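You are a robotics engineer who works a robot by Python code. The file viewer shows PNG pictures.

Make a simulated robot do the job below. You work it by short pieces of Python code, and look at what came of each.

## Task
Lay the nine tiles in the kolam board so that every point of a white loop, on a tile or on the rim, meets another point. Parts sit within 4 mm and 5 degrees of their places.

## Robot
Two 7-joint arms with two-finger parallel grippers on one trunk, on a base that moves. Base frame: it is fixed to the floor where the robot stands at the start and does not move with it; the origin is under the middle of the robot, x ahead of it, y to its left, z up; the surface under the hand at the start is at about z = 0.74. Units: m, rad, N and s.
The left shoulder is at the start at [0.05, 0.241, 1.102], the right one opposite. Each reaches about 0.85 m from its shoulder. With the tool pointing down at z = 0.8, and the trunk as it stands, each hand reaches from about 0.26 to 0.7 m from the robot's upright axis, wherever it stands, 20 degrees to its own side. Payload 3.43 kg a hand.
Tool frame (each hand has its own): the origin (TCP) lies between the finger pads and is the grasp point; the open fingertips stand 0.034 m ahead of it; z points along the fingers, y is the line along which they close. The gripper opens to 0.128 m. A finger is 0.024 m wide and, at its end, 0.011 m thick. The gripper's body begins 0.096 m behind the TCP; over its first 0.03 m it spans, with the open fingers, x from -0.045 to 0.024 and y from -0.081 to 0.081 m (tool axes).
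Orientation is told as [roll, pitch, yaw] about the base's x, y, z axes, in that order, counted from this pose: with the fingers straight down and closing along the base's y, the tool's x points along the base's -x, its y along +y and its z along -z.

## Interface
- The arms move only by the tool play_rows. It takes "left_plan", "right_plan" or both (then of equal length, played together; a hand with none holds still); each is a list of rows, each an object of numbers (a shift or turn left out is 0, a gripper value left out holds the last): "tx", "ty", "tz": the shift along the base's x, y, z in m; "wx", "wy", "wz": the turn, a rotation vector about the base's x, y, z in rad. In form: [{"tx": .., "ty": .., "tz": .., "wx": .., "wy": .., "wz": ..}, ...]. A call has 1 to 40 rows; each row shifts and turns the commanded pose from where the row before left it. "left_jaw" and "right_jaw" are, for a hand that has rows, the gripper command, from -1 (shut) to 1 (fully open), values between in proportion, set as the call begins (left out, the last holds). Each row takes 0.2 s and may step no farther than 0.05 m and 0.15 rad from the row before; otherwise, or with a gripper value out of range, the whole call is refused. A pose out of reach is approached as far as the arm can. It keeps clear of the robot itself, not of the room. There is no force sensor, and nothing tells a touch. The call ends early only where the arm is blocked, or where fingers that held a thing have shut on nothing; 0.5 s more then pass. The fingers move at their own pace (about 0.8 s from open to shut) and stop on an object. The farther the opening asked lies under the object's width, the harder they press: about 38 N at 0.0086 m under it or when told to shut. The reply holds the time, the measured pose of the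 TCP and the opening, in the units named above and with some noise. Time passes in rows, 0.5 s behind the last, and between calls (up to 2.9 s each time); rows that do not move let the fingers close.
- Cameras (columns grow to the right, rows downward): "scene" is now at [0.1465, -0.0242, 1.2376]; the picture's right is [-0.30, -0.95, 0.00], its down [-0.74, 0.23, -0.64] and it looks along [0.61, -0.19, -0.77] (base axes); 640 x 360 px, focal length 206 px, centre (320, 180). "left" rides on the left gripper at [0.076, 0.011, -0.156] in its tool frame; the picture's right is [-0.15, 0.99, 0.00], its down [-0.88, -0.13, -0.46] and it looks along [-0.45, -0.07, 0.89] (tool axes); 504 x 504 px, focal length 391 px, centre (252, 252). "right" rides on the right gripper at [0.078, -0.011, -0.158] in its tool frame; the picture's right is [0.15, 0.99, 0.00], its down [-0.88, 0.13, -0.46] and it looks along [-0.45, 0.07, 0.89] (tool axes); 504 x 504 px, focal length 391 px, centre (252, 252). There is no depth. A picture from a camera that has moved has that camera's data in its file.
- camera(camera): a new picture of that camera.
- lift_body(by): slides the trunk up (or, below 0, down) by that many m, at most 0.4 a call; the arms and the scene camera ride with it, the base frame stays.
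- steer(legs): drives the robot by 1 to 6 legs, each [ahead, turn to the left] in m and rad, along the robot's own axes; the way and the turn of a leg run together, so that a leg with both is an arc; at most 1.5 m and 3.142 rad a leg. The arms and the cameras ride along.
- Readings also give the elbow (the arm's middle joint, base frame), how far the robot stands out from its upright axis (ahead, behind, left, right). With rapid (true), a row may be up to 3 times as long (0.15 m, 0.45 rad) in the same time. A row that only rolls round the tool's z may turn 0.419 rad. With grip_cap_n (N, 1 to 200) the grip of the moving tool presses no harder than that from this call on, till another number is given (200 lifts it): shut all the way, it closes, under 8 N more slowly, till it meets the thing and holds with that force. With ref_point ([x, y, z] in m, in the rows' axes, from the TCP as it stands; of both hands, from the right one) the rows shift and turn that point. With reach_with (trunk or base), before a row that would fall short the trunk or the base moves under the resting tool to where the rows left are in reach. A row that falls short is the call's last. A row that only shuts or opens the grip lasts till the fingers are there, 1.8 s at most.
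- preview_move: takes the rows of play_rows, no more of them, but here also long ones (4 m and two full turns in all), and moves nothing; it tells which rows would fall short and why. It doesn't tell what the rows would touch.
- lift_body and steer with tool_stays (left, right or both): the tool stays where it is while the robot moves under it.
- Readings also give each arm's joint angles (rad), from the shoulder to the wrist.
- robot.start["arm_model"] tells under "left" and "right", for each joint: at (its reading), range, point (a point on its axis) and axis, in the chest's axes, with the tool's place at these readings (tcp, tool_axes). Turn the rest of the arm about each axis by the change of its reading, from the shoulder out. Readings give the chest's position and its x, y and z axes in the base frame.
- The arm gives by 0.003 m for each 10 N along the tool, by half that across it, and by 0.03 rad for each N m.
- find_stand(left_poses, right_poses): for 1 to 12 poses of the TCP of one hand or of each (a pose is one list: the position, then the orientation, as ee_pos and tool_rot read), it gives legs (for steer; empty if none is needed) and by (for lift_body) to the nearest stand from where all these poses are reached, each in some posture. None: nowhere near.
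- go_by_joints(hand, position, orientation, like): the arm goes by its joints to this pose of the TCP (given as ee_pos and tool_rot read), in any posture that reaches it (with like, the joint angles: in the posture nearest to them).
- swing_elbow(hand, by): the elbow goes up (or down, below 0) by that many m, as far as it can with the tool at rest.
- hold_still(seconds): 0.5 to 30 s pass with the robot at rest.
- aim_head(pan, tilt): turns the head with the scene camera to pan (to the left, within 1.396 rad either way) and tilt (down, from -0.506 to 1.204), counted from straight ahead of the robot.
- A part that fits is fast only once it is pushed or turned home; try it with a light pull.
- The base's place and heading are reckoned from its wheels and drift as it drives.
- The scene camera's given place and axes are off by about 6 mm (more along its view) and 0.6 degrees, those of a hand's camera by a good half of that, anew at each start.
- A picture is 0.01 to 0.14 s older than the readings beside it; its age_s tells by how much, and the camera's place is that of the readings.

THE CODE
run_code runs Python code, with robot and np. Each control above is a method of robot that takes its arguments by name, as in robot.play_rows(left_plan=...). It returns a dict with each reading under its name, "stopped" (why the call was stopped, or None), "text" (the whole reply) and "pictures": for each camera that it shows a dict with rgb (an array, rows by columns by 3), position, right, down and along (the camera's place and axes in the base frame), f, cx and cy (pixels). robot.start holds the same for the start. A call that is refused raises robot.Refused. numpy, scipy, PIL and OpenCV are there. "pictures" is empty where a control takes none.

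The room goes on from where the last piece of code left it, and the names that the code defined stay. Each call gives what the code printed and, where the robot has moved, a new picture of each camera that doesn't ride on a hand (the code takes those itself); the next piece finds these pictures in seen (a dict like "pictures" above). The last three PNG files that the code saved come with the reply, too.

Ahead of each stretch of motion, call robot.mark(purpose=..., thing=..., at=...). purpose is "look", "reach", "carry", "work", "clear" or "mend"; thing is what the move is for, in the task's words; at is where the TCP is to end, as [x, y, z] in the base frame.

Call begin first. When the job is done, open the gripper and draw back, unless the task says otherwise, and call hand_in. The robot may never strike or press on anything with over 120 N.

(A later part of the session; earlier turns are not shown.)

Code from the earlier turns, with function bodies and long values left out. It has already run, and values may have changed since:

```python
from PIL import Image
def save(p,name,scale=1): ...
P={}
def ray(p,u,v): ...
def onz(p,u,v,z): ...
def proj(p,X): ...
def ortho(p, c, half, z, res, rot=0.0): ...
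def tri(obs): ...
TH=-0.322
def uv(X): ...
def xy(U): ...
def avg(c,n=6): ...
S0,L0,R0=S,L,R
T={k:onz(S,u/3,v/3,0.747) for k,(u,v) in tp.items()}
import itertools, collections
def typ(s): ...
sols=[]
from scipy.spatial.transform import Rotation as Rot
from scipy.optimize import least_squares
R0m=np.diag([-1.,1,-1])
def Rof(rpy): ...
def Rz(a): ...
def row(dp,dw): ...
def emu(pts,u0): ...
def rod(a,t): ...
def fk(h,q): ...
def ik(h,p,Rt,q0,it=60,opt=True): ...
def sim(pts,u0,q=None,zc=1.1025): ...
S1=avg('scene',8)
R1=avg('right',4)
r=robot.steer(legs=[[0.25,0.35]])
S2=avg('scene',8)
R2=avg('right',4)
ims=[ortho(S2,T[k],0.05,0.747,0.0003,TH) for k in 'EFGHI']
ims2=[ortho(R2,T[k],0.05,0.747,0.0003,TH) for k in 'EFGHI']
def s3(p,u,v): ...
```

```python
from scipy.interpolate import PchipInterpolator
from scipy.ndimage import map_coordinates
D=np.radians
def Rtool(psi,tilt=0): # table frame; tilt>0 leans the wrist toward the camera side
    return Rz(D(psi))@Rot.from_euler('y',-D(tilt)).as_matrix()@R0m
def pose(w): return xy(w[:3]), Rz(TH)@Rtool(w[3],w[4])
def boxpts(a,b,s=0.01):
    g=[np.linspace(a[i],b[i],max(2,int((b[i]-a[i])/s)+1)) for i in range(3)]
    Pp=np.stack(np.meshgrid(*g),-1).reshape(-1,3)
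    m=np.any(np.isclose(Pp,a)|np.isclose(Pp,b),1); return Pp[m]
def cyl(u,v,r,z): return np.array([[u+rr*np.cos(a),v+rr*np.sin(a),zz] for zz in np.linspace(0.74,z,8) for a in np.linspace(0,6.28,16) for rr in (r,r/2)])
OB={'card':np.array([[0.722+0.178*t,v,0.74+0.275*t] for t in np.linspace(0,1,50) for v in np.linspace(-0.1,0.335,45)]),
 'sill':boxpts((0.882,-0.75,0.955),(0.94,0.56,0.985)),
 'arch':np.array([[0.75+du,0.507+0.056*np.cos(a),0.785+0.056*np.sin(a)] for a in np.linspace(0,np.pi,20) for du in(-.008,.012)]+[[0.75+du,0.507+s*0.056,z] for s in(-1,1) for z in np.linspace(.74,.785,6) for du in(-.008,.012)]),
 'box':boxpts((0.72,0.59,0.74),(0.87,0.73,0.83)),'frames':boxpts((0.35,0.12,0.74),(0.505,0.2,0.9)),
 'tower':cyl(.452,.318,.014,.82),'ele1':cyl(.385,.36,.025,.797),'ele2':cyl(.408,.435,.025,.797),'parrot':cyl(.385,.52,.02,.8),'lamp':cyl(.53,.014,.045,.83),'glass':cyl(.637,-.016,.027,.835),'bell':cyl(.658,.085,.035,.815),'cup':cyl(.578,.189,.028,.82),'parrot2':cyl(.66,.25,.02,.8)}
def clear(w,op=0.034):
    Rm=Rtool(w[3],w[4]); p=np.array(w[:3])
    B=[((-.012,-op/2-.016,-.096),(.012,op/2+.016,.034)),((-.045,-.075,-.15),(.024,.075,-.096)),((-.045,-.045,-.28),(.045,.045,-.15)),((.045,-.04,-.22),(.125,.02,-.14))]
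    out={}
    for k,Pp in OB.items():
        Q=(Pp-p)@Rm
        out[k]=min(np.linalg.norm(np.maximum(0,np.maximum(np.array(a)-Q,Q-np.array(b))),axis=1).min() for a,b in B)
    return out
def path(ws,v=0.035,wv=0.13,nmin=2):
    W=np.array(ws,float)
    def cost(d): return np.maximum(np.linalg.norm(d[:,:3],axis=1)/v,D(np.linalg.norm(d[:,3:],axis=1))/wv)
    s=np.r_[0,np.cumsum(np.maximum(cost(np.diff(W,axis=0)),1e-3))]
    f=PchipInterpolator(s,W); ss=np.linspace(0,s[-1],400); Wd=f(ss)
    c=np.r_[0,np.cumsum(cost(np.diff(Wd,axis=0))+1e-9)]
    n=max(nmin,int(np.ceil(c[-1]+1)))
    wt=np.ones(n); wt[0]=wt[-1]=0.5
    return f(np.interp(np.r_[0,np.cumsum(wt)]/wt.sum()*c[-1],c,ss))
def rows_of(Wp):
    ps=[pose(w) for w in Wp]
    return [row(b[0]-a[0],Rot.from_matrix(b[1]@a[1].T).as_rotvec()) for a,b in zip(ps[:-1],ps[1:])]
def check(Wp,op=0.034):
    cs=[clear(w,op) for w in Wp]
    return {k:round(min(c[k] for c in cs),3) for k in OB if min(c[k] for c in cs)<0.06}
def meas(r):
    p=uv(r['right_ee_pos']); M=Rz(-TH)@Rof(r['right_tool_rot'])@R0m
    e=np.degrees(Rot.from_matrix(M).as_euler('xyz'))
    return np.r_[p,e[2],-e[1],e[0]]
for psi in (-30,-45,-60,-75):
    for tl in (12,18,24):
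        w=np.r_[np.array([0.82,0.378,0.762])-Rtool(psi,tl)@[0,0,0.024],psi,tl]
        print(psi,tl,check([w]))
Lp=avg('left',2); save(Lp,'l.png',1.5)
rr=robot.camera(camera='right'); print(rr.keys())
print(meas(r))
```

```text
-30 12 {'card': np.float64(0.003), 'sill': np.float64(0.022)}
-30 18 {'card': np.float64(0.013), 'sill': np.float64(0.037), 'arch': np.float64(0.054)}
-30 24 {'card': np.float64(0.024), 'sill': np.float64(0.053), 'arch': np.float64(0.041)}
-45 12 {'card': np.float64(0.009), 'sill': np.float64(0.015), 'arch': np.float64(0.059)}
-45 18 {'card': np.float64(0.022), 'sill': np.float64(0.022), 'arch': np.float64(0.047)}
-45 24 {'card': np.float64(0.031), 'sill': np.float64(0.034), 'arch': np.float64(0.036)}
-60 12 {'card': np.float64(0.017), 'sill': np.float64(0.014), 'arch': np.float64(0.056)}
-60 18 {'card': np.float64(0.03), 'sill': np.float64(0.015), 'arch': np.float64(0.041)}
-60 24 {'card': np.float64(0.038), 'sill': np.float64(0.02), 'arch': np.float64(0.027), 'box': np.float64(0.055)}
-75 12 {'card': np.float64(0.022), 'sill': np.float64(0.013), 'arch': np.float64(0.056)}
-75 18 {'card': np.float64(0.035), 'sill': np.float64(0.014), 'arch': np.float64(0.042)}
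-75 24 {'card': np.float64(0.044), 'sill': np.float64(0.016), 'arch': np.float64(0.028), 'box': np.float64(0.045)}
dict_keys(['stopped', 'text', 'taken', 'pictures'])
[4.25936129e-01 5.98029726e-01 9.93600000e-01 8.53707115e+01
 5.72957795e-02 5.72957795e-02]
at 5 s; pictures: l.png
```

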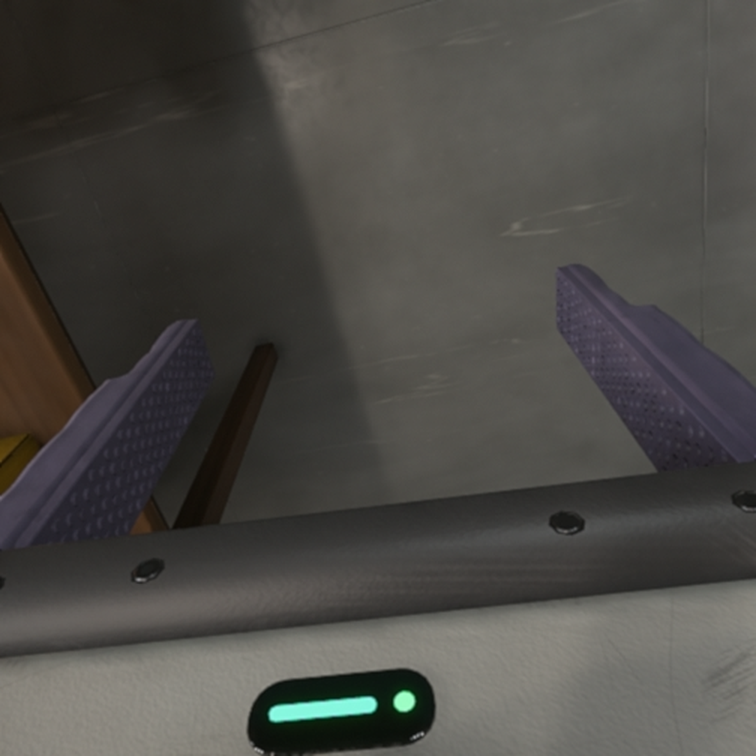

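```python
cur=np.r_[meas(r)[:4],0.0]
gI=np.r_[np.array([0.82,0.378,0.765])-Rtool(-40,25)@[0,0,0.024],-40,25]
print(gI)
h1=[0.76,0.41,0.885,-40,25]
Wp=path([cur,[0.64,0.50,0.95,10,14],h1])
W2=path([h1,[0.80,0.39,0.825,-40,25],gI],v=0.02)
print(len(Wp),check(Wp),check(W2))
print(robot.preview_move(right_plan=rows_of(Wp)+rows_of(W2))['text'])
def simw(Wp,base,q,zc=1.1016,verbose=False):
    # base=(u,v,heading deg) in table frame
    Rb=Rz(D(base[2])); worst=9; emax=0
    for w in Wp:
        q,e,mg,el=ik('right',Rb.T@(np.array(w[:3])-[base[0],base[1],zc]),Rb.T@Rtool(w[3],w[4]),q,20)
        worst=min(worst,mg); emax=max(emax,e)
    print('end',np.round(Wp[-1],3),q.round(2),'margin',round(worst,2),'err',round(emax,4))
    return q
def baseof(r):
    c=uv(r['chest position']); a=r['chest axes'][0]
    return np.array([c[0],c[1],np.degrees(np.arctan2(a[1],a[0])-TH)])
def drive(b,leg):
    h=D(b[2]); d,a=leg; ch=d*np.sinc(a/2/np.pi)
    return np.array([b[0]+ch*np.cos(h+a/2),b[1]+ch*np.sin(h+a/2),b[2]+np.degrees(a)])
def ride(w,b0,b1):
    w=np.array(w,float); p=Rz(D(b1[2]-b0[2]))@(w[:3]-[b0[0],b0[1],0])+[b1[0],b1[1],0]
    return np.r_[p,w[3]+b1[2]-b0[2],w[4]]
bL=baseof(r); print(bL)
q=simw(Wp,bL,np.array(r['right_joint angles'])); q=simw(W2,bL,q)
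c1=[0.70,0.50,0.97,-60,25]
q=simw(path([gI,h1,c1]),bL,q)
for leg in ([-0.3,-0.6],[-0.35,-0.6],[-0.4,-0.5],[-0.45,-0.45]):
    bR=drive(bL,leg); w=ride(c1,bL,bR); print(leg,bR.round(3),w.round(3),check([ride(c1,bL,drive(bL,np.array(leg)*s)) for s in np.linspace(0,1,20)]))
    for t in ([0.61,-0.333,0.79,-130,25],[0.71,-0.333,0.79,-90,0],[0.66,-0.333,0.79,-15,18],[0.66,-0.235,0.79,-15,0],[0.71,-0.235,0.79,-90,0]):
        simw(path([w,t]),bR,q)
```

```text
[  0.81223014   0.38451969   0.78675139 -40.          25.        ]
20 {'card': np.float64(0.048), 'arch': np.float64(0.039)} {'card': np.float64(0.021), 'sill': np.float64(0.039), 'arch': np.float64(0.044)}
every row is in reach
[6.44498023e-02 2.43195236e-01 8.53890785e+01]
end [  0.76    0.41    0.885 -40.     25.   ] [ 0.48  2.   -0.88  1.74 -1.63  1.39 -1.02] margin 0.33 err 0.0
end [  0.812   0.385   0.787 -40.     25.   ] [ 0.43  1.84 -1.09  1.51 -1.7   1.13 -1.08] margin 0.57 err 0.0
end [  0.7    0.5    0.97 -60.    25.  ] [-0.19  2.05 -0.06  1.52 -1.34  1.7  -0.67] margin 0.27 err 0.0
[-0.3, -0.6] [-4.5000e-02 -3.1000e-02  5.1012e+01] [  0.624  -0.178   0.97  -94.377  25.   ] {}
end [   0.61    -0.333    0.79  -130.      25.   ] [-0.12  1.81 -0.64  1.23 -1.24  1.37 -0.48] margin 0.34 err 0.0
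end [  0.71   -0.333   0.79  -90.      0.   ] [ 0.26  1.64 -0.77  0.84 -1.16  1.25 -1.52] margin 0.34 err 0.0
end [  0.66   -0.333   0.79  -15.     18.   ] [ 0.59  2.01 -1.39  1.58 -1.39  0.64 -2.34] margin 0.34 err 0.0
end [  0.66   -0.235   0.79  -15.      0.   ] [ 0.42  1.77 -0.94  1.35 -1.26  1.13 -2.41] margin 0.34 err 0.0
end [  0.71   -0.235   0.79  -90.      0.   ] [-0.01  1.47 -0.1   1.04 -1.6   1.43 -1.2 ] margin 0.34 err 0.0
[-0.35, -0.6] [-0.064 -0.077 51.012] [  0.606  -0.224   0.97  -94.377  25.   ] {}
end [   0.61    -0.333    0.79  -130.      25.   ] [-0.56  1.8  -0.14  1.16 -1.25  1.43 -0.42] margin 0.34 err 0.0
end [  0.71   -0.333   0.79  -90.      0.   ] [ 0.21  1.41 -0.19  0.8  -1.7   1.48 -1.42] margin 0.34 err 0.0
end [  0.66   -0.333   0.79  -15.     18.   ] [ 0.44  1.95 -1.18  1.57 -1.46  0.69 -2.21] margin 0.34 err 0.0
end [  0.66   -0.235   0.79  -15.      0.   ] [ 0.23  1.62 -0.55  1.29 -1.43  1.28 -2.31] margin 0.34 err 0.0
end [  0.71   -0.235   0.79  -90.      0.   ] [-0.94  1.89  0.22  0.94 -0.93  1.12 -1.27] margin 0.21 err 0.0
[-0.4, -0.5] [-0.064 -0.131 56.741] [  0.617  -0.211   0.97  -88.648  25.   ] {}
end [   0.61    -0.333    0.79  -130.      25.   ] [-0.25  1.8  -0.46  1.24 -1.22  1.41 -0.33] margin 0.34 err 0.0
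end [  0.71   -0.333   0.79  -90.      0.   ] [ 0.22  1.67 -0.75  0.95 -1.16  1.21 -1.33] margin 0.34 err 0.0
end [  0.66   -0.333   0.79  -15.     18.   ] [ 0.48  2.   -1.26  1.65 -1.5   0.67 -2.07] margin 0.34 err 0.0
end [  0.66   -0.235   0.79  -15.     -0.   ] [ 0.31  1.72 -0.76  1.35 -1.32  1.18 -2.23] margin 0.34 err 0.0
end [  0.71   -0.235   0.79  -90.      0.   ] [-0.74  1.77  0.16  1.03 -1.11  1.17 -1.12] margin 0.34 err 0.0
[-0.45, -0.45] [-0.07  -0.182 59.606] [  0.614  -0.228   0.97  -85.783  25.   ] {}
end [   0.61    -0.333    0.79  -130.      25.   ] [-0.35  1.8  -0.34  1.24 -1.2   1.43 -0.26] margin 0.34 err 0.0
end [  0.71   -0.333   0.79  -90.      0.   ] [ 0.18  1.68 -0.7   0.99 -1.17  1.21 -1.24] margin 0.34 err 0.0
end [  0.66   -0.333   0.79  -15.     18.   ] [ 0.42  1.99 -1.19  1.68 -1.54  0.7  -1.94] margin 0.34 err 0.0
end [  0.66   -0.235   0.79  -15.      0.   ] [ 0.24  1.68 -0.64  1.34 -1.37  1.22 -2.15] margin 0.34 err 0.0
end [  0.71   -0.235   0.79  -90.      0.   ] [-0.81  1.82  0.19  1.02 -1.05  1.14 -1.07] margin 0.34 err 0.0
at 5 s; pictures: scene
```

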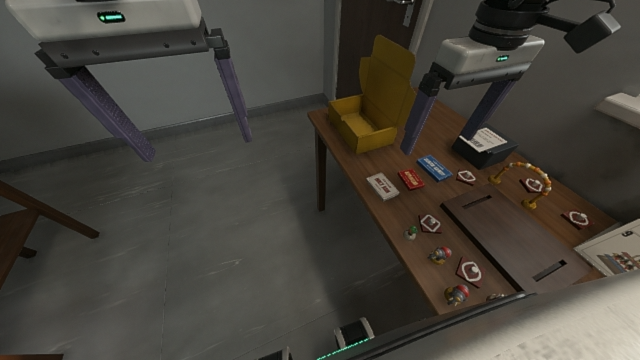

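```python
def jaw(w): return 2*w/0.128-1
VIEWS=[]
def play(Wp,**kw):
    global cur,last
    last=robot.play_rows(right_plan=rows_of(Wp),**kw)
    cur=np.array(Wp[-1]); m=meas(last)
    print('t',last['t'],'stopped',last['stopped'],'cmd',cur.round(4),'err mm/deg',np.r_[(m[:3]-cur[:3])*1e3,(m[3]-cur[3]+180)%360-180,m[4]-cur[4],m[5]].round(1),'w',last['right_grip_width'],'q',last['right_joint angles'],'chest z',last['chest position'][2])
    if last['stopped'] or 'short' in last['text']: print(last['text']); raise RuntimeError('stopped')
    return last
def look(n=5,name=None):
    p=avg('right',n); p['cmd']=cur.copy(); p['meas']=meas(last); VIEWS.append(p)
    if name: save(p,name,2)
    return p
np.set_printoptions(suppress=True,linewidth=200)
robot.mark(purpose='reach',thing='far tile beside the card',at=list(xy(gI[:3])))
play(Wp[:12],right_jaw=jaw(0.034))
V1=look(name='r.png')
print(last['text'],last['pictures'].keys())
```

```text
t 7.5 stopped None cmd [ 0.6347  0.5031  0.9517 12.0368 13.588 ] err mm/deg [ 0.2  1.6  0.6 -0.1  0.1  0.3] w 0.0342 q [0.618, 2.011, -0.628, 2.021, -1.475, 1.424, -1.656] chest z 1.1015
t: 7.5
left_ee_pos: [0.2321, 0.6412, 1.0547]
left_tool_rot: [0.0, -0.001, 1.168]
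left_grip_width: 0.1281
left_joint angles: [1.796, 0.382, -1.257, 1.585, -1.34, 1.958, -1.861]
left_elbow: [-0.0431, 0.6505, 1.1766]
right_ee_pos: [0.762, 0.2778, 0.9523]
right_tool_rot: [0.005, -0.239, -0.114]
right_grip_width: 0.0342
right_joint angles: [0.618, 2.011, -0.628, 2.021, -1.475, 1.424, -1.656]
right_elbow: [0.6176, -0.0018, 1.2117]
right joints allow a turn about the tool's z of: [4.887, -1.222]
trunk travel left (down, up): [-0.273, 0.128]
robot x, y, heading: [0.1349, 0.2101, 1.167]
stands out: [0.479, 0.28, 0.406, 0.589]
chest position: [0.1383, 0.2107, 1.1015]
chest axes: [[0.3914, 0.9202, -0.0001], [-0.9202, 0.3914, -0.0001], [0.0, 0.0001, 1.0]]
head pan, tilt: [-0.305, 0.881] dict_keys([])
at 8 s; pictures: scene, r.png
```

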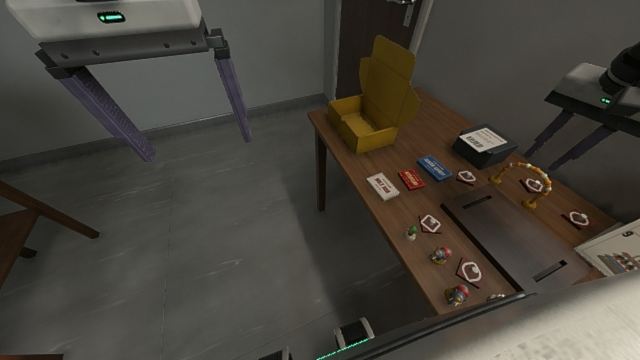

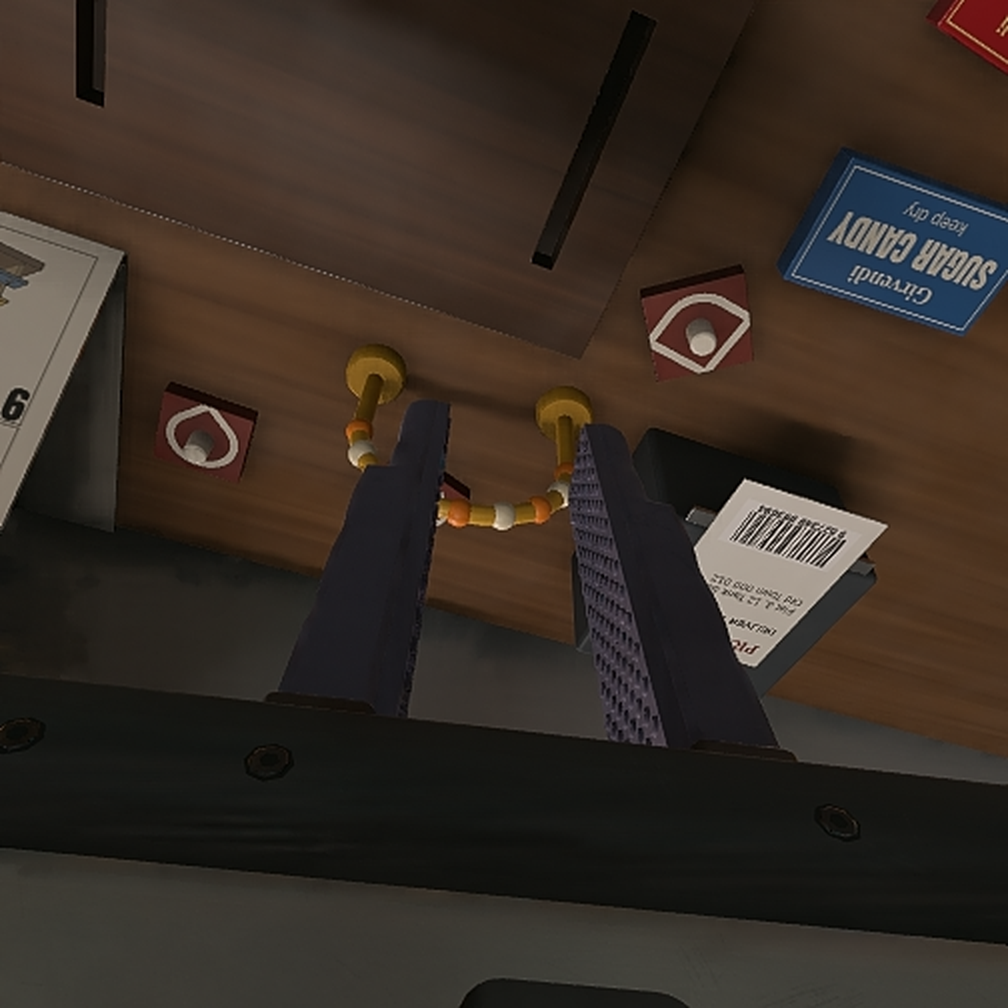

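```python
print(uv(onz(V1,62.5,125,0.743)),uv(onz(V1,57.5,265,0.74)),uv(onz(V1,102,218,0.749)),uv(onz(V1,188,186,0.745)),uv(onz(V1,282,206,0.745)))
c=uv(onz(V1,62.5,125,0.743))
assert c[1]<0.345
play(Wp[11:])
V2=look(name='r.png')
ims=[ortho(p,T[k],0.05,0.749,0.0003,TH) for p in (V1,V2) for k in 'GHI']
Image.fromarray(np.vstack([np.hstack(ims[:3]),np.hstack(ims[3:])])).save('c3.png')
```

```text
[0.72860013 0.34569415 0.743     ] [0.92014357 0.34617832 0.74      ] [0.81860652 0.39261801 0.749     ] [0.74865826 0.46996697 0.745     ] [0.73652992 0.5680066  0.745     ]
Traceback (most recent call last):
  File "code16", line 4, in <module>
    assert c[1]<0.345
           ^^^^^^^^^^
AssertionError
at 8 s; pictures: none, as the robot has not moved
```

```python
for k in ['card','arch','box']: OB[k]=OB[k]+[0,0.012,0]
h1=[0.76,0.425,0.885,-40,25]
Wp=path([cur,h1]); print(check(Wp))
play(Wp)
V2=look(name='r.png')
ims=[ortho(p,T[k],0.05,0.749,0.0003,TH) for p in (V1,V2) for k in 'GHI']
Image.fromarray(np.vstack([np.hstack(ims[:3]),np.hstack(ims[3:])])).save('c3.png')
```

```text
{'card': np.float64(0.05), 'arch': np.float64(0.037)}
t 9.8 stopped None cmd [  0.76    0.425   0.885 -40.     25.   ] err mm/deg [-0.8  1.3  0.4  0.2 -0.1  0. ] w 0.0342 q [0.431, 1.951, -0.803, 1.696, -1.642, 1.419, -1.014] chest z 1.1016
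at 10 s; pictures: scene, r.png, c3.png
```

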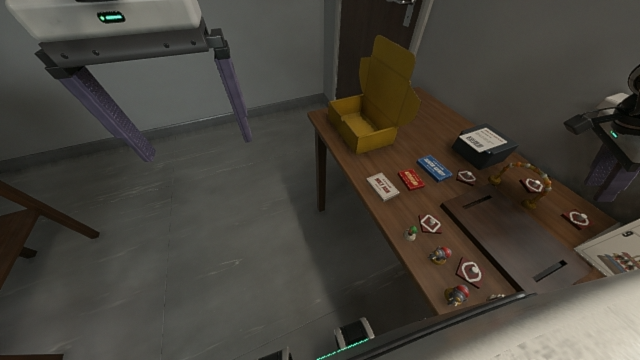

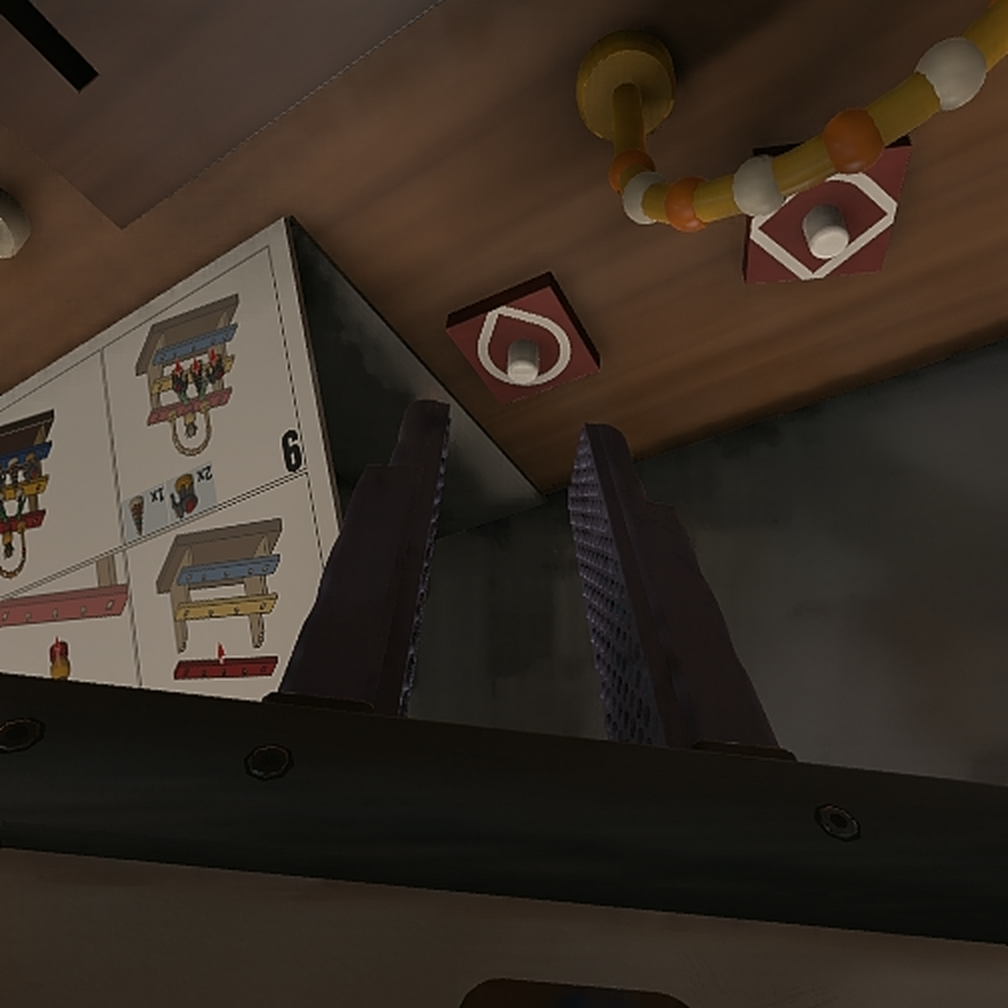

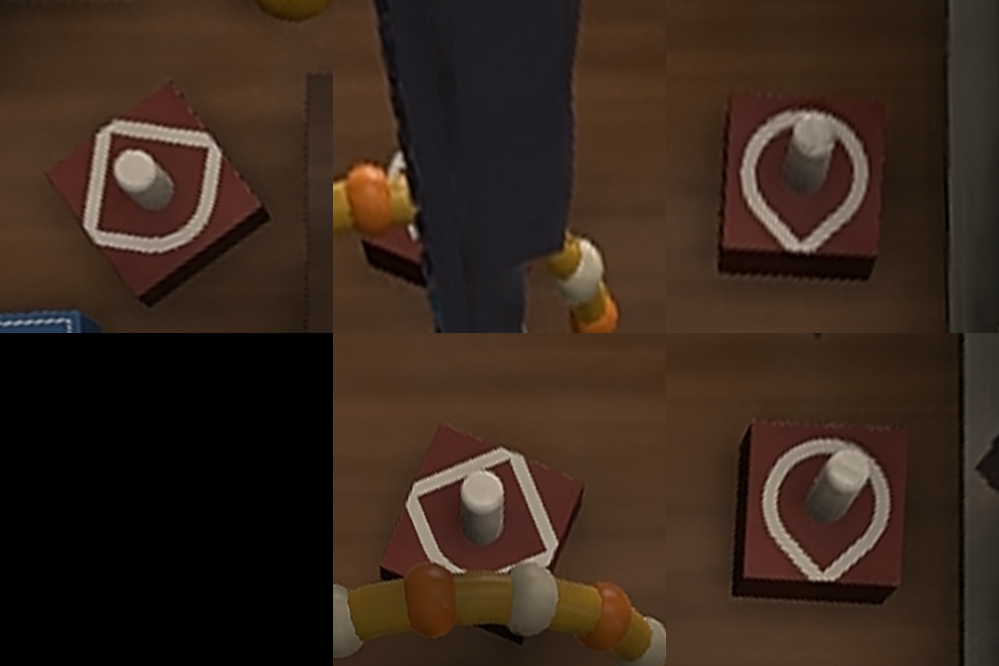

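```python
MASK={'1':(1,0,0,0),'2o':(1,0,1,0),'3':(1,1,0,1),'4':(1,1,1,1)}   # theta = direction of the main point
TY=dict(A='1',B='4',C='2o',D='2o',E='4',F='2o',G='3',H='3',I='1')
def R2d(a): return np.array([[np.cos(a),-np.sin(a)],[np.sin(a),np.cos(a)]])
def loop(ty,rad,n=12):
    Pp=[];N=[]
    for k,m in enumerate(MASK[ty]):
        if m:
            for s in(-1,1):
                a=k*np.pi/2+s*np.pi/4; nn=np.array([np.cos(a),np.sin(a)]); t=s*np.array([nn[1],-nn[0]])
                for l in np.linspace(0.03,0.7,n): Pp.append(rad*(nn+l*t)); N.append(nn)
        else:
            for a in k*np.pi/2+np.linspace(-.76,.76,2*n):
                nn=np.array([np.cos(a),np.sin(a)]); Pp.append(rad*nn); N.append(nn)
    return np.array(Pp),np.array(N)
def loopdist(ty,Q,rad):
    k=np.round(np.arctan2(Q[:,1],Q[:,0])/(np.pi/2)).astype(int)%4
    m=np.array(MASK[ty])[k]
    return np.where(m,np.abs(Q).sum(1)/np.sqrt(2),np.linalg.norm(Q,axis=1))-rad
CAL=np.zeros(6)
def cam(p,cal=None):   # corrected camera, in the table frame
    cal=CAL if cal is None else cal
    M=np.array([p['right'],p['down'],p['along']]).T
    M=Rz(-TH)@Rot.from_matrix(M).as_matrix(); pos=uv(p['position'])+M@cal[:3]; M=M@Rot.from_rotvec(cal[3:]).as_matrix()
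    return dict(p,position=pos,right=M[:,0],down=M[:,1],along=M[:,2])
def back(c,px,z):
    d=c['along']+np.outer((px[:,0]-c['cx'])/c['f'],c['right'])+np.outer((px[:,1]-c['cy'])/c['f'],c['down'])
    return (c['position']+d*((z-c['position'][2])/d[:,2])[:,None])[:,:2]
def samp(c,X):
    q=proj(c,X)-0.5
    return np.stack([map_coordinates(c['rgb'][...,i].astype(float),[q[...,1],q[...,0]],order=1,cval=0) for i in range(3)],-1)
def ridge(c,ty,x,z,rad,half=0.0042):
    Pp,N=loop(ty,rad); Rm=R2d(D(x[2])); Pp=Pp@Rm.T+x[:2]; N=N@Rm.T
    s=np.linspace(-half,half,43); XY=Pp[:,None]+N[:,None]*s[None,:,None]
    col=samp(c,np.concatenate([XY,np.full(XY.shape[:2]+(1,),z)],-1)); out=[]
    for i in range(len(Pp)):
        g=col[i,:,1]; j=g.argmax(); hi=g[j]; lo=max(g[:j+1].min(),g[j:].min())
        if hi<45 or lo>0.62*hi or col[i,j,1]<0.8*col[i,j,0] or col[i].sum(1).min()<15: continue
        th=(hi+lo)/2; a=j;b=j
        while a>0 and g[a]>th: a-=1
        while b<len(s)-1 and g[b]>th: b+=1
        if g[a]>th or g[b]>th: continue
        sa=np.interp(th,[g[a],g[a+1]],[s[a],s[a+1]]); sb=np.interp(th,[g[b],g[b-1]],[s[b],s[b-1]])
        if not 0.0026<sb-sa<0.0048: continue
        out.append(np.r_[Pp[i]+N[i]*(sa+sb)/2,z,sb-sa])
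    if len(out)<6: return np.zeros((0,2))
    out=np.array(out); out=out[abs(out[:,3]-np.median(out[:,3]))<0.0005]
    return proj(c,out[:,:3])
RAD=0.0168; ZT=0.749
def lres(c,px,ty,x,z,rad): return loopdist(ty,(back(c,px,z)-x[:2])@R2d(D(x[2])),rad)*1e3
def coarse(c,ty,x,z,rng=0.016,ang=14):
    Pp,N=loop(ty,RAD,5); best=(-1e9,)
    g=np.arange(-rng,rng+1e-6,0.0012); G=np.stack(np.meshgrid(g,g),-1).reshape(-1,1,2)+x[:2]
    for a in x[2]+np.arange(-ang,ang+.1,3.5):
        Rm=R2d(D(a)); f=lambda Q: samp(c,np.concatenate([G+Q@Rm.T,np.full((len(G),len(Q),1),z)],-1))[...,1]
        sc=np.clip(f(Pp)-np.maximum(f(Pp+N*.0035),f(Pp-N*.0035)),-10,60).sum(1); i=sc.argmax()
        if sc[i]>best[0]: best=(sc[i],np.r_[G[i,0],a])
    return best[1]
def fit(c,ty,x,z=None,rng=0.016,ang=14,freez=False):
    z=ZT if z is None else z; x=np.array(x,float)
    if rng: x=coarse(c,ty,x,z,rng,ang)
    rad=RAD
    for it in range(3):
        px=ridge(c,ty,x,z,rad)
        if freez:
            s=least_squares(lambda y:lres(c,px,ty,y[:3],y[3],rad),np.r_[x,z],loss='soft_l1',f_scale=0.15,x_scale=[1e-3,1e-3,1,1e-3]); x=s.x[:3]; z=s.x[3]
        else:
            s=least_squares(lambda y:lres(c,px,ty,y[:3],z,y[3]),np.r_[x,rad],loss='soft_l1',f_scale=0.15,x_scale=[1e-3,1e-3,1,1e-3]); x=s.x[:3]; rad=s.x[3]
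    return dict(x=x,rad=rad,z=z,px=px,rms=np.sqrt(np.mean(s.fun**2)),n=len(px))
TX={k:np.r_[uv(T[k])[:2],a] for k,a in dict(A=-92,B=22,C=16,D=-22,E=-27,F=30,G=37,H=-25,I=176).items()}
OBS=[]
for nm,p,ks in [('R0',R0,'AB'),('R1',R1,'EF'),('R2',R2,'EG'),('V1',V1,'GI'),('V2',V2,'HI')]:
    for k in ks:
        f=fit(cam(p),TY[k],TX[k]); print(nm,k,f['x'].round(4),round(f['rad'],5),round(f['rms'],2),f['n']); OBS.append((nm,p,k,f))
Image.fromarray((255*(V2['rgb']/255.)**0.6).astype(np.uint8)).crop((180,120,340,280)).resize((1280,1280),Image.BICUBIC).save('c1.png')
```

```text
R0 A [  0.545   -0.0824 -89.2944] 0.0168 0.09 93
R0 B [ 0.3956 -0.0482 22.6645] 0.01683 0.07 96
R1 E [  0.4519   0.5217 -27.574 ] 0.01685 0.12 74
R1 F [ 0.454   0.3954 30.0654] 0.01687 0.1 81
R2 E [  0.45     0.5269 -27.7131] 0.01691 0.06 96
R2 G [ 0.6594  0.6111 36.2618] 0.01693 0.11 71
V1 G [ 0.6682  0.6085 36.3103] 0.01686 0.07 96
V1 I [  0.8216   0.392  176.82  ] 0.01689 0.09 79
V2 H [  0.8234   0.5041 -22.7826] 0.01699 0.03 55
V2 I [  0.8228   0.3854 176.8178] 0.01697 0.09 81
at 10 s; pictures: c1.png
```

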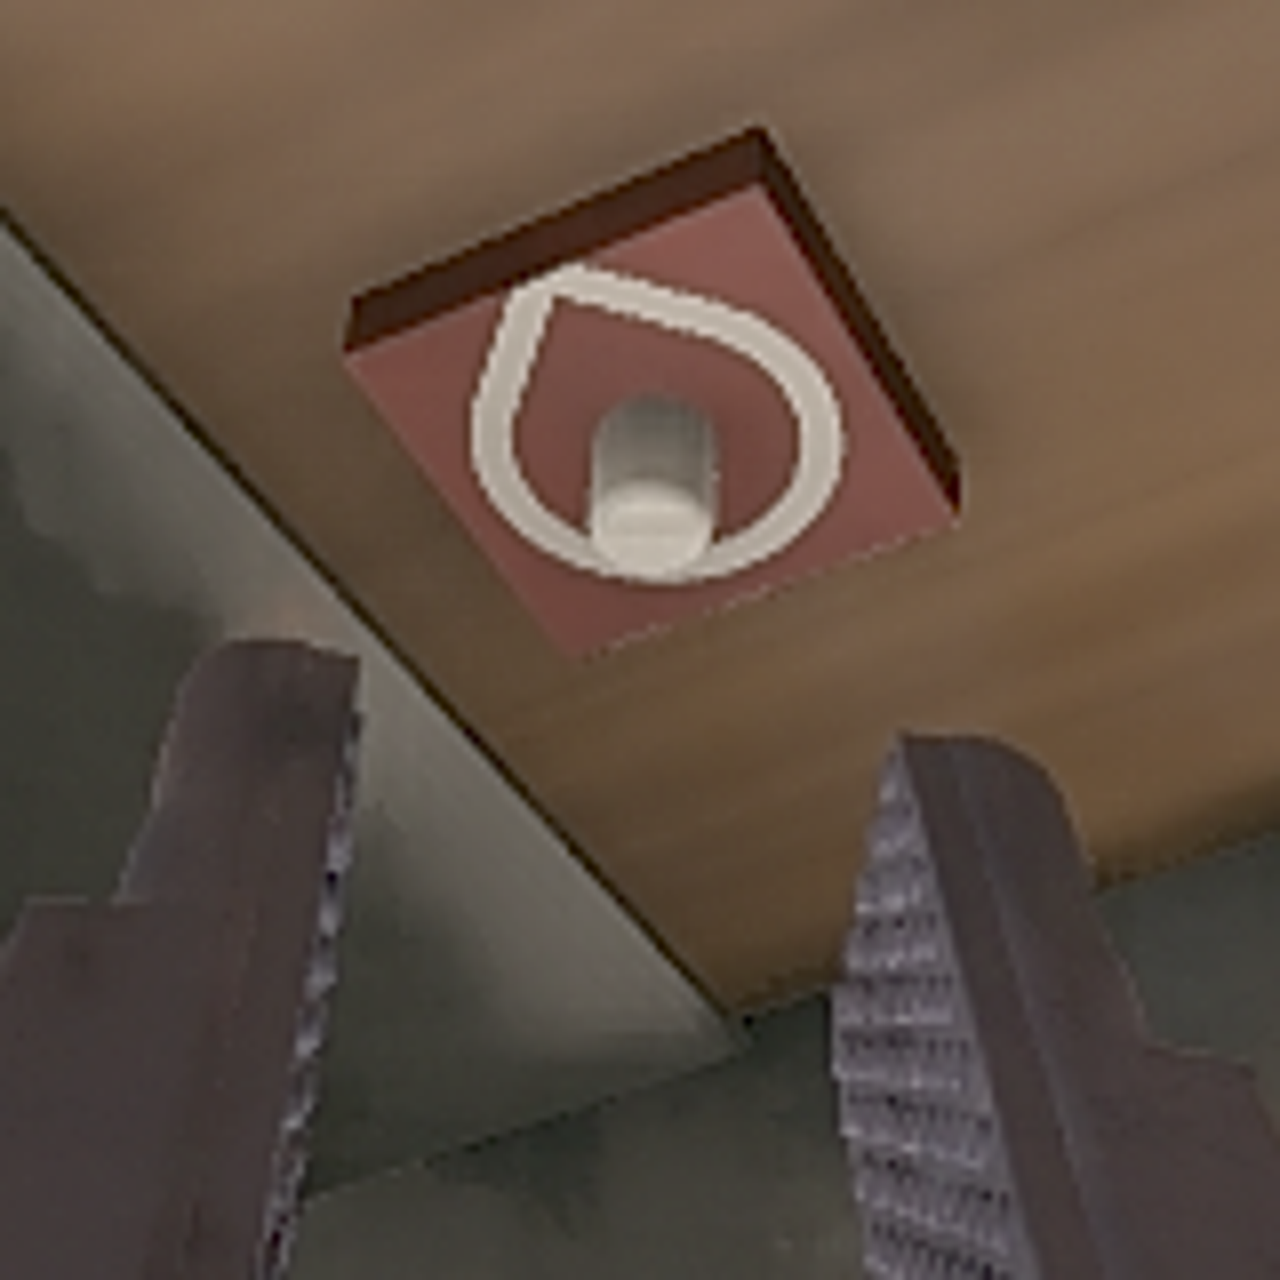

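```python
def Rmeas(m): return Rot.from_euler('xyz',[m[5],-m[4],m[3]],degrees=True).as_matrix()@R0m
for p in (V1,V2):
    c=cam(p,np.zeros(6)); Rm=Rmeas(p['meas']); print((Rm.T@(c['position']-p['meas'][:3])).round(4),(Rm.T@np.array([c['right'],c['down'],c['along']]).T).T.round(4).tolist())
p=robot.start['pictures'].get('right',P['right']); Rm=Rof(robot.start['right_tool_rot'])
print((Rm.T@(p['position']-robot.start['right_ee_pos'])).round(4),(np.array([p['right'],p['down'],p['along']])@Rm).round(4).tolist())
print([robot.camera(camera='right')['pictures']['right']['position'] for i in range(4)])
g=(255*(R2['rgb']/255.)**0.6).astype(np.uint8)
a=Image.fromarray(g).crop((100,170,170,280)).resize((700,1100),Image.BICUBIC); b=Image.fromarray((255*(R1['rgb']/255.)**0.6).astype(np.uint8)).crop((340,170,410,280)).resize((700,1100),Image.BICUBIC)
Image.fromarray(np.hstack([a,b])).save('c1.png')
```

```text
[ 0.0776 -0.0111 -0.1568] [[0.145, 0.9894, 0.0024], [-0.8799, 0.1301, -0.457], [-0.4524, 0.0641, 0.8895]]
[ 0.078  -0.0117 -0.1582] [[0.1448, 0.9895, 0.0008], [-0.8799, 0.1292, -0.4572], [-0.4525, 0.0655, 0.8894]]
[ 0.0769 -0.0116 -0.1583] [[0.1475, 0.989, 0.0002], [-0.8812, 0.1315, -0.4542], [-0.4492, 0.0667, 0.8909]]
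[array([0.7728, 0.2747, 0.996 ]), array([0.7728, 0.2747, 0.996 ]), array([0.7728, 0.2747, 0.996 ]), array([0.7728, 0.2747, 0.996 ])]
at 10 s; pictures: c1.png
```

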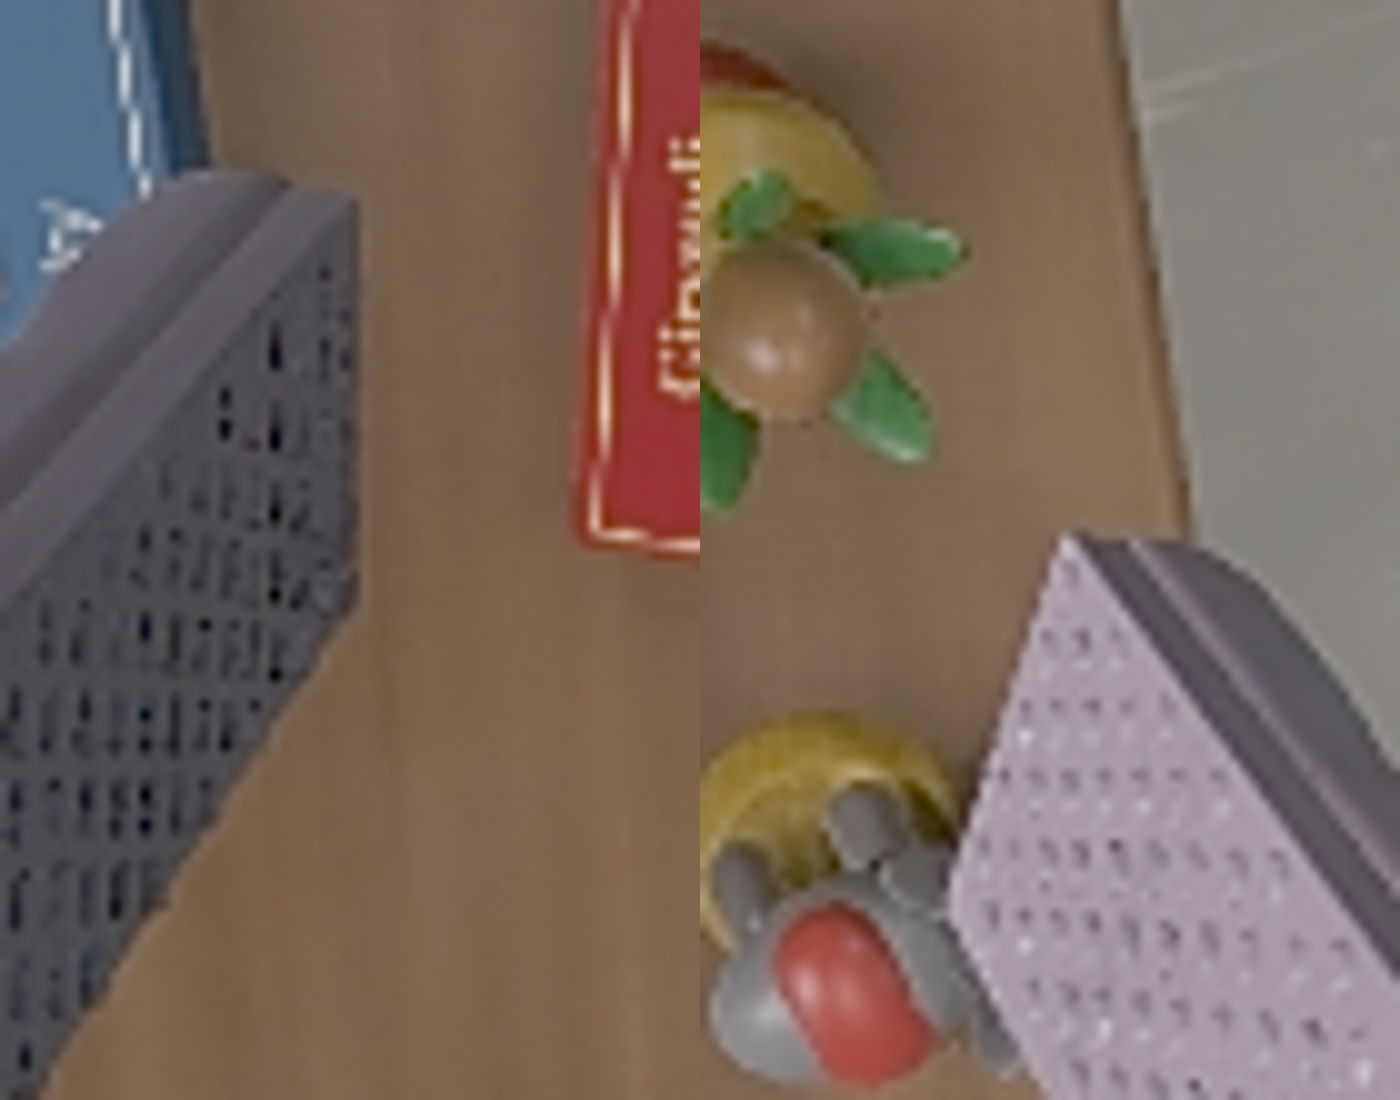

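```python
RAD=0.024/np.sqrt(2)
CT_p=np.array([0.0777,-0.0114,-0.158]); CT_M=Rot.from_matrix(np.array([[0.1455,0.9894,0],[-0.880,0.1294,-0.457],[-0.452,0.0665,0.8894]]).T).as_matrix()
def camtool(cal):
    M=CT_M@Rot.from_rotvec(cal[3:]).as_matrix()
    return dict(position=CT_p+CT_M@cal[:3],right=M[:,0],down=M[:,1],along=M[:,2],f=390.6,cx=252.,cy=252.)
def toolof(p):
    c=cam(p,np.zeros(6)); Rm=np.array([c['right'],c['down'],c['along']]).T@CT_M.T
    return c['position']-Rm@CT_p,Rm
FP=[((1,-.0641),(135.9,190.0)),((-1,-.0641),(135.9,230.7)),((1,.0641),(376.4,223.0)),((-1,.0641),(364.3,260.6)),((1,-.0171),(225.0,202.1)),((1,.0171),(292.5,211.8))]
def bundle(obs,verbose=True):
    keys=sorted({(g,k) for g,p,k,f in obs}); vs=list({id(p):p for g,p,k,f in obs}.values())
    x0=np.r_[CAL,ZT,0.012,0.034,0,0,np.concatenate([[f['x'] for g,p,k,f in obs if (g,k)==kk][0] for kk in keys]),np.zeros(3*len(vs))]
    def res(y):
        out=[y[:3]/0.004,y[3:6]/0.008,[(y[7]-.012)/.0005,(y[8]-.034)/.0007,y[9]/.0005,y[10]/.0005]]
        cs={}
        for i,p in enumerate(vs):
            c=cam(p,y[:6]); d=y[11+3*len(keys)+3*i:][:3]; c['position']=c['position']+d; cs[id(p)]=c; out.append(d/0.0003)
        for g,p,k,f in obs:
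            i=11+3*keys.index((g,k)); out.append(lres(cs[id(p)],f['px'],TY[k],y[i:i+3],y[6],RAD)/0.2)
        ct=camtool(y[:6])
        for (sx,yy),px in FP: out.append((proj(ct,[sx*y[7]+y[10],yy+np.sign(yy)*y[9],y[8]])-px)/0.5)
        return np.concatenate(out)
    s=least_squares(res,x0,x_scale='jac',loss='soft_l1',f_scale=2)
    sd=np.sqrt(np.diag(np.linalg.inv(s.jac.T@s.jac)))
    print('cal',(s.x[:11]*1e3).round(2),'sd',(sd[:11]*1e3).round(2),'fing',(s.fun[-12:]/2).round(1),'view',(s.x[11+3*len(keys):]*1e3).round(1))
    return s.x[:6],s.x[6],{kk:s.x[11+3*i:14+3*i] for i,kk in enumerate(keys)}
BO=[({'R0':0,'R1':1}.get(nm,2),p,k,f) for nm,p,k,f in OBS]
CAL,ZT,XX=bundle(BO)
for k,v in XX.items(): print(k,v.round(4))
c=cam(V2); x=XX[(2,'I')]
cs=np.array([[343,352],[757,185],[960,518],[575,660]])/8+[180,120]
Q=(back(c,cs,ZT)-x[:2])@R2d(D(x[2])); print(Q*1e3)
for h in (0.016,0.018,0.020,0.022): print(h,(proj(c,[x[0],x[1],ZT+h])-[180,120])*8)
b=back(c,cs,ZT)
for h in (0.008,0.010): print(h,(proj(c,np.c_[b[:2],[ZT-h]*2])-[180,120])*8)
for p in (V1,V2): print(toolof(p)[0]-p['cmd'][:3],np.degrees(Rot.from_matrix(toolof(p)[1]@Rtool(*p['cmd'][3:]).T).as_rotvec()))
```

```text
cal [ -2.51  -4.27  -6.45  -0.98   2.38   1.22 750.21  11.76  34.32   0.76  -0.29] sd [0.34 0.61 0.71 1.17 1.48 1.06 0.88 0.13 0.69 0.22 0.43] fing [ 0.  -0.1 -0.5  0.   0.1  0.1  0.3  0.   0.5  0.2 -0.8 -0.4] view [ 0.  -0.   0.2 -0.   0.  -0.2  0.1  0.1 -0.4 -0.4 -0.   0.2  0.3 -0.   0.1]
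(0, 'A') [  0.5411  -0.0854 -89.3896]
(0, 'B') [ 0.3906 -0.0508 22.667 ]
(1, 'E') [  0.4516   0.5181 -27.6735]
(1, 'F') [ 0.4537  0.3907 30.0578]
(2, 'E') [  0.452    0.5208 -27.7131]
(2, 'G') [ 0.6622  0.6053 36.2295]
(2, 'H') [  0.8165   0.5067 -22.7198]
(2, 'I') [  0.8159   0.3881 176.9015]
[[ 24.81316114  22.50006131]
 [ 24.20291354 -23.43732718]
 [-22.33748817 -23.86090603]
 [-22.94224093  22.41899875]]
0.016 [650.29971569 554.57716092]
0.018 [649.3963923  568.47209136]
0.02 [648.48585014 582.47806107]
0.022 [647.56800233 596.59640641]
0.008 [[351.27297109 301.07479854]
 [758.978382   133.65131491]]
0.01 [[353.3013364  288.58896839]
 [759.46285003 121.07700091]]
[ 0.00067712  0.00156085 -0.0005169 ] [ 0.1738457  -0.09169802 -0.11276576]
[-0.00127887  0.00108783  0.00050741] [0.01721804 0.05580762 0.18482652]
at 10 s; pictures: none, as the robot has not moved
```

```python
for (g,k),v in XX.items():
    if g!=1 or k=='F': TX[k]=v
c=cam(V2); print('card',back(c,np.array([[145,108.]]),0.741),back(c,np.array([[272,248.]]),0.741),'arch',back(c,np.array([[313,44.]]),0.747))
for k in ['card','arch','box']: OB[k]=OB[k]+[-0.004,-0.004,0]
def grasp(x,psi,tilt,gap=0.0018):
    xo=0.004*min(1,tilt/20)
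    return np.r_[np.array([x[0],x[1],ZT+gap+(0.012-xo)*np.sin(D(tilt))])-Rtool(psi,tilt)@[xo,0,0.034],psi,tilt]
gI=grasp(TX['I'],-40,25); print(gI)
W2=path([cur,gI+[-0.010,0.008,0.028,0,0],gI],v=0.018); print(len(W2),check(W2))
play(W2)
V3=look(name='r.png')
f=fit(cam(V3),'1',TX['I'],rng=0.004,freez=True); print({k:f[k] for k in f if k!='px'}); print(toolof(V3)[0]-cur[:3])
```

```text
card [[0.72470134 0.34163257]] [[0.91145893 0.34225098]] arch [[0.74346278 0.46778609]]
[  0.80768772   0.39497783   0.78789335 -40.          25.        ]
9 {'card': np.float64(0.03), 'sill': np.float64(0.045), 'arch': np.float64(0.045)}
t 11.9 stopped None cmd [  0.8077   0.395    0.7879 -40.      25.    ] err mm/deg [ 0.6 -0.3  0.   0.2 -0.1 -0.1] w 0.0342 q [0.363, 1.826, -1.007, 1.499, -1.693, 1.148, -1.075] chest z 1.1016
{'x': array([  0.81653719,   0.38618943, 176.45800488]), 'rad': np.float64(0.01697056274847714), 'z': np.float64(0.7492025454496822), 'rms': np.float64(0.07484366529118903), 'n': 62}
[ 0.00003767 -0.00114375  0.0005025 ]
at 12 s; pictures: scene, r.png
```

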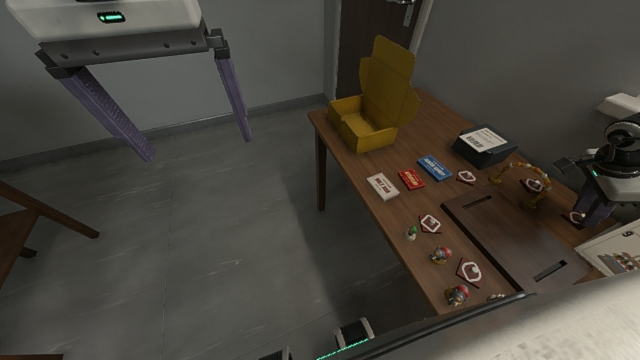

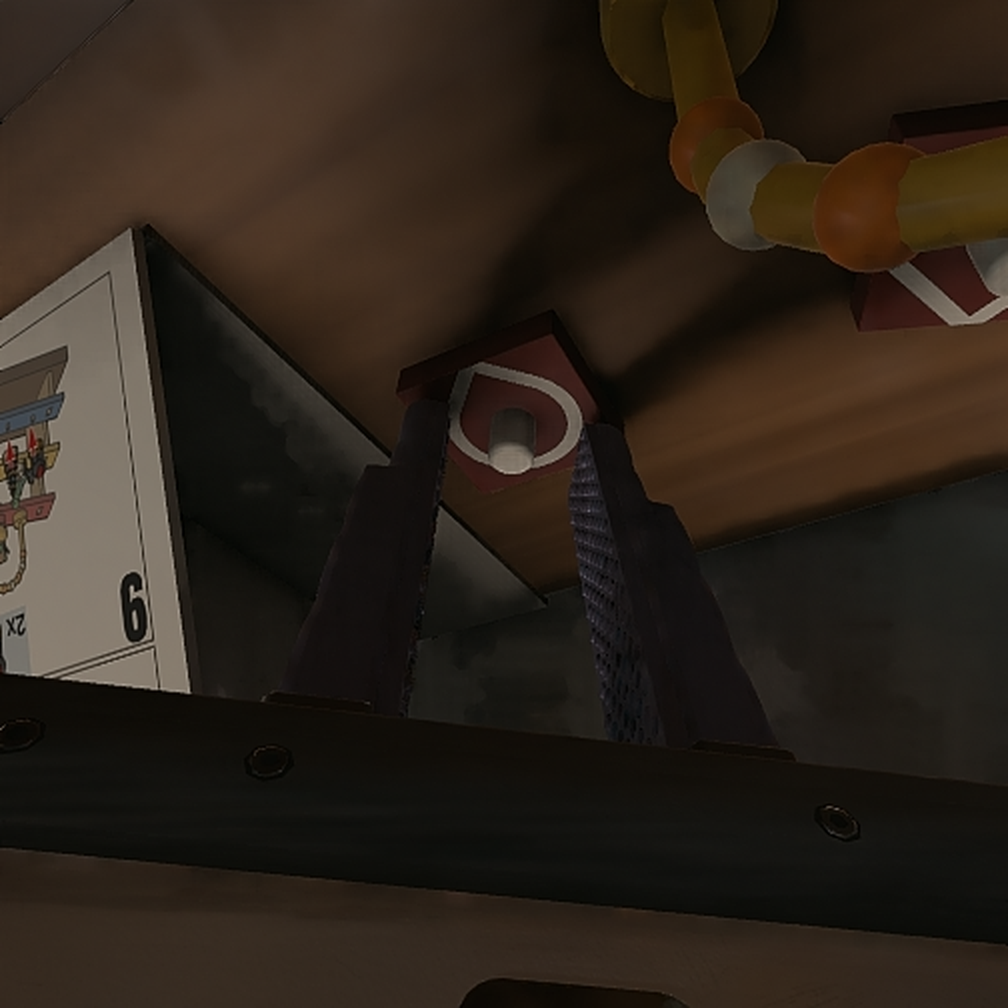

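```python
BO.append((2,V3,'I',f))
play([cur,cur],right_jaw=-1)
V4=look()
def show(p,name='r.png',box=(152,120,352,320),s=5,gam=0.6):
    im=Image.fromarray((255*(p['rgb']/255.)**gam).astype(np.uint8)).crop(box); im.resize((int(im.width*s),int(im.height*s)),Image.BICUBIC).save(name)
show(V4)
f4=fit(cam(V4),'1',f['x'],z=f['z'],rng=0.003,freez=True); print({k:f4[k] for k in f4 if k!='px'}); print(toolof(V4)[0]-cur[:3])
```

```text
t 12.7 stopped None cmd [  0.8077   0.395    0.7879 -40.      25.    ] err mm/deg [ 0.7 -0.4 -0.4  0.2 -0.1 -0.1] w 0.0104 q [0.363, 1.826, -1.007, 1.497, -1.693, 1.147, -1.075] chest z 1.1015
numpy/_core/fromnumeric.py:3860: RuntimeWarning: Mean of empty slice.
  return _methods._mean(a, axis=axis, dtype=dtype,
numpy/_core/_methods.py:144: RuntimeWarning: invalid value encountered in scalar divide
  ret = ret.dtype.type(ret / rcount)
{'x': array([  0.7114035 ,   0.47384124, 177.35266916]), 'rad': np.float64(0.01697056274847714), 'z': np.float64(0.8992708825080783), 'rms': np.float64(nan), 'n': 0}
[ 0.00017623 -0.00117981  0.00019532]
at 13 s; pictures: scene, r.png
```

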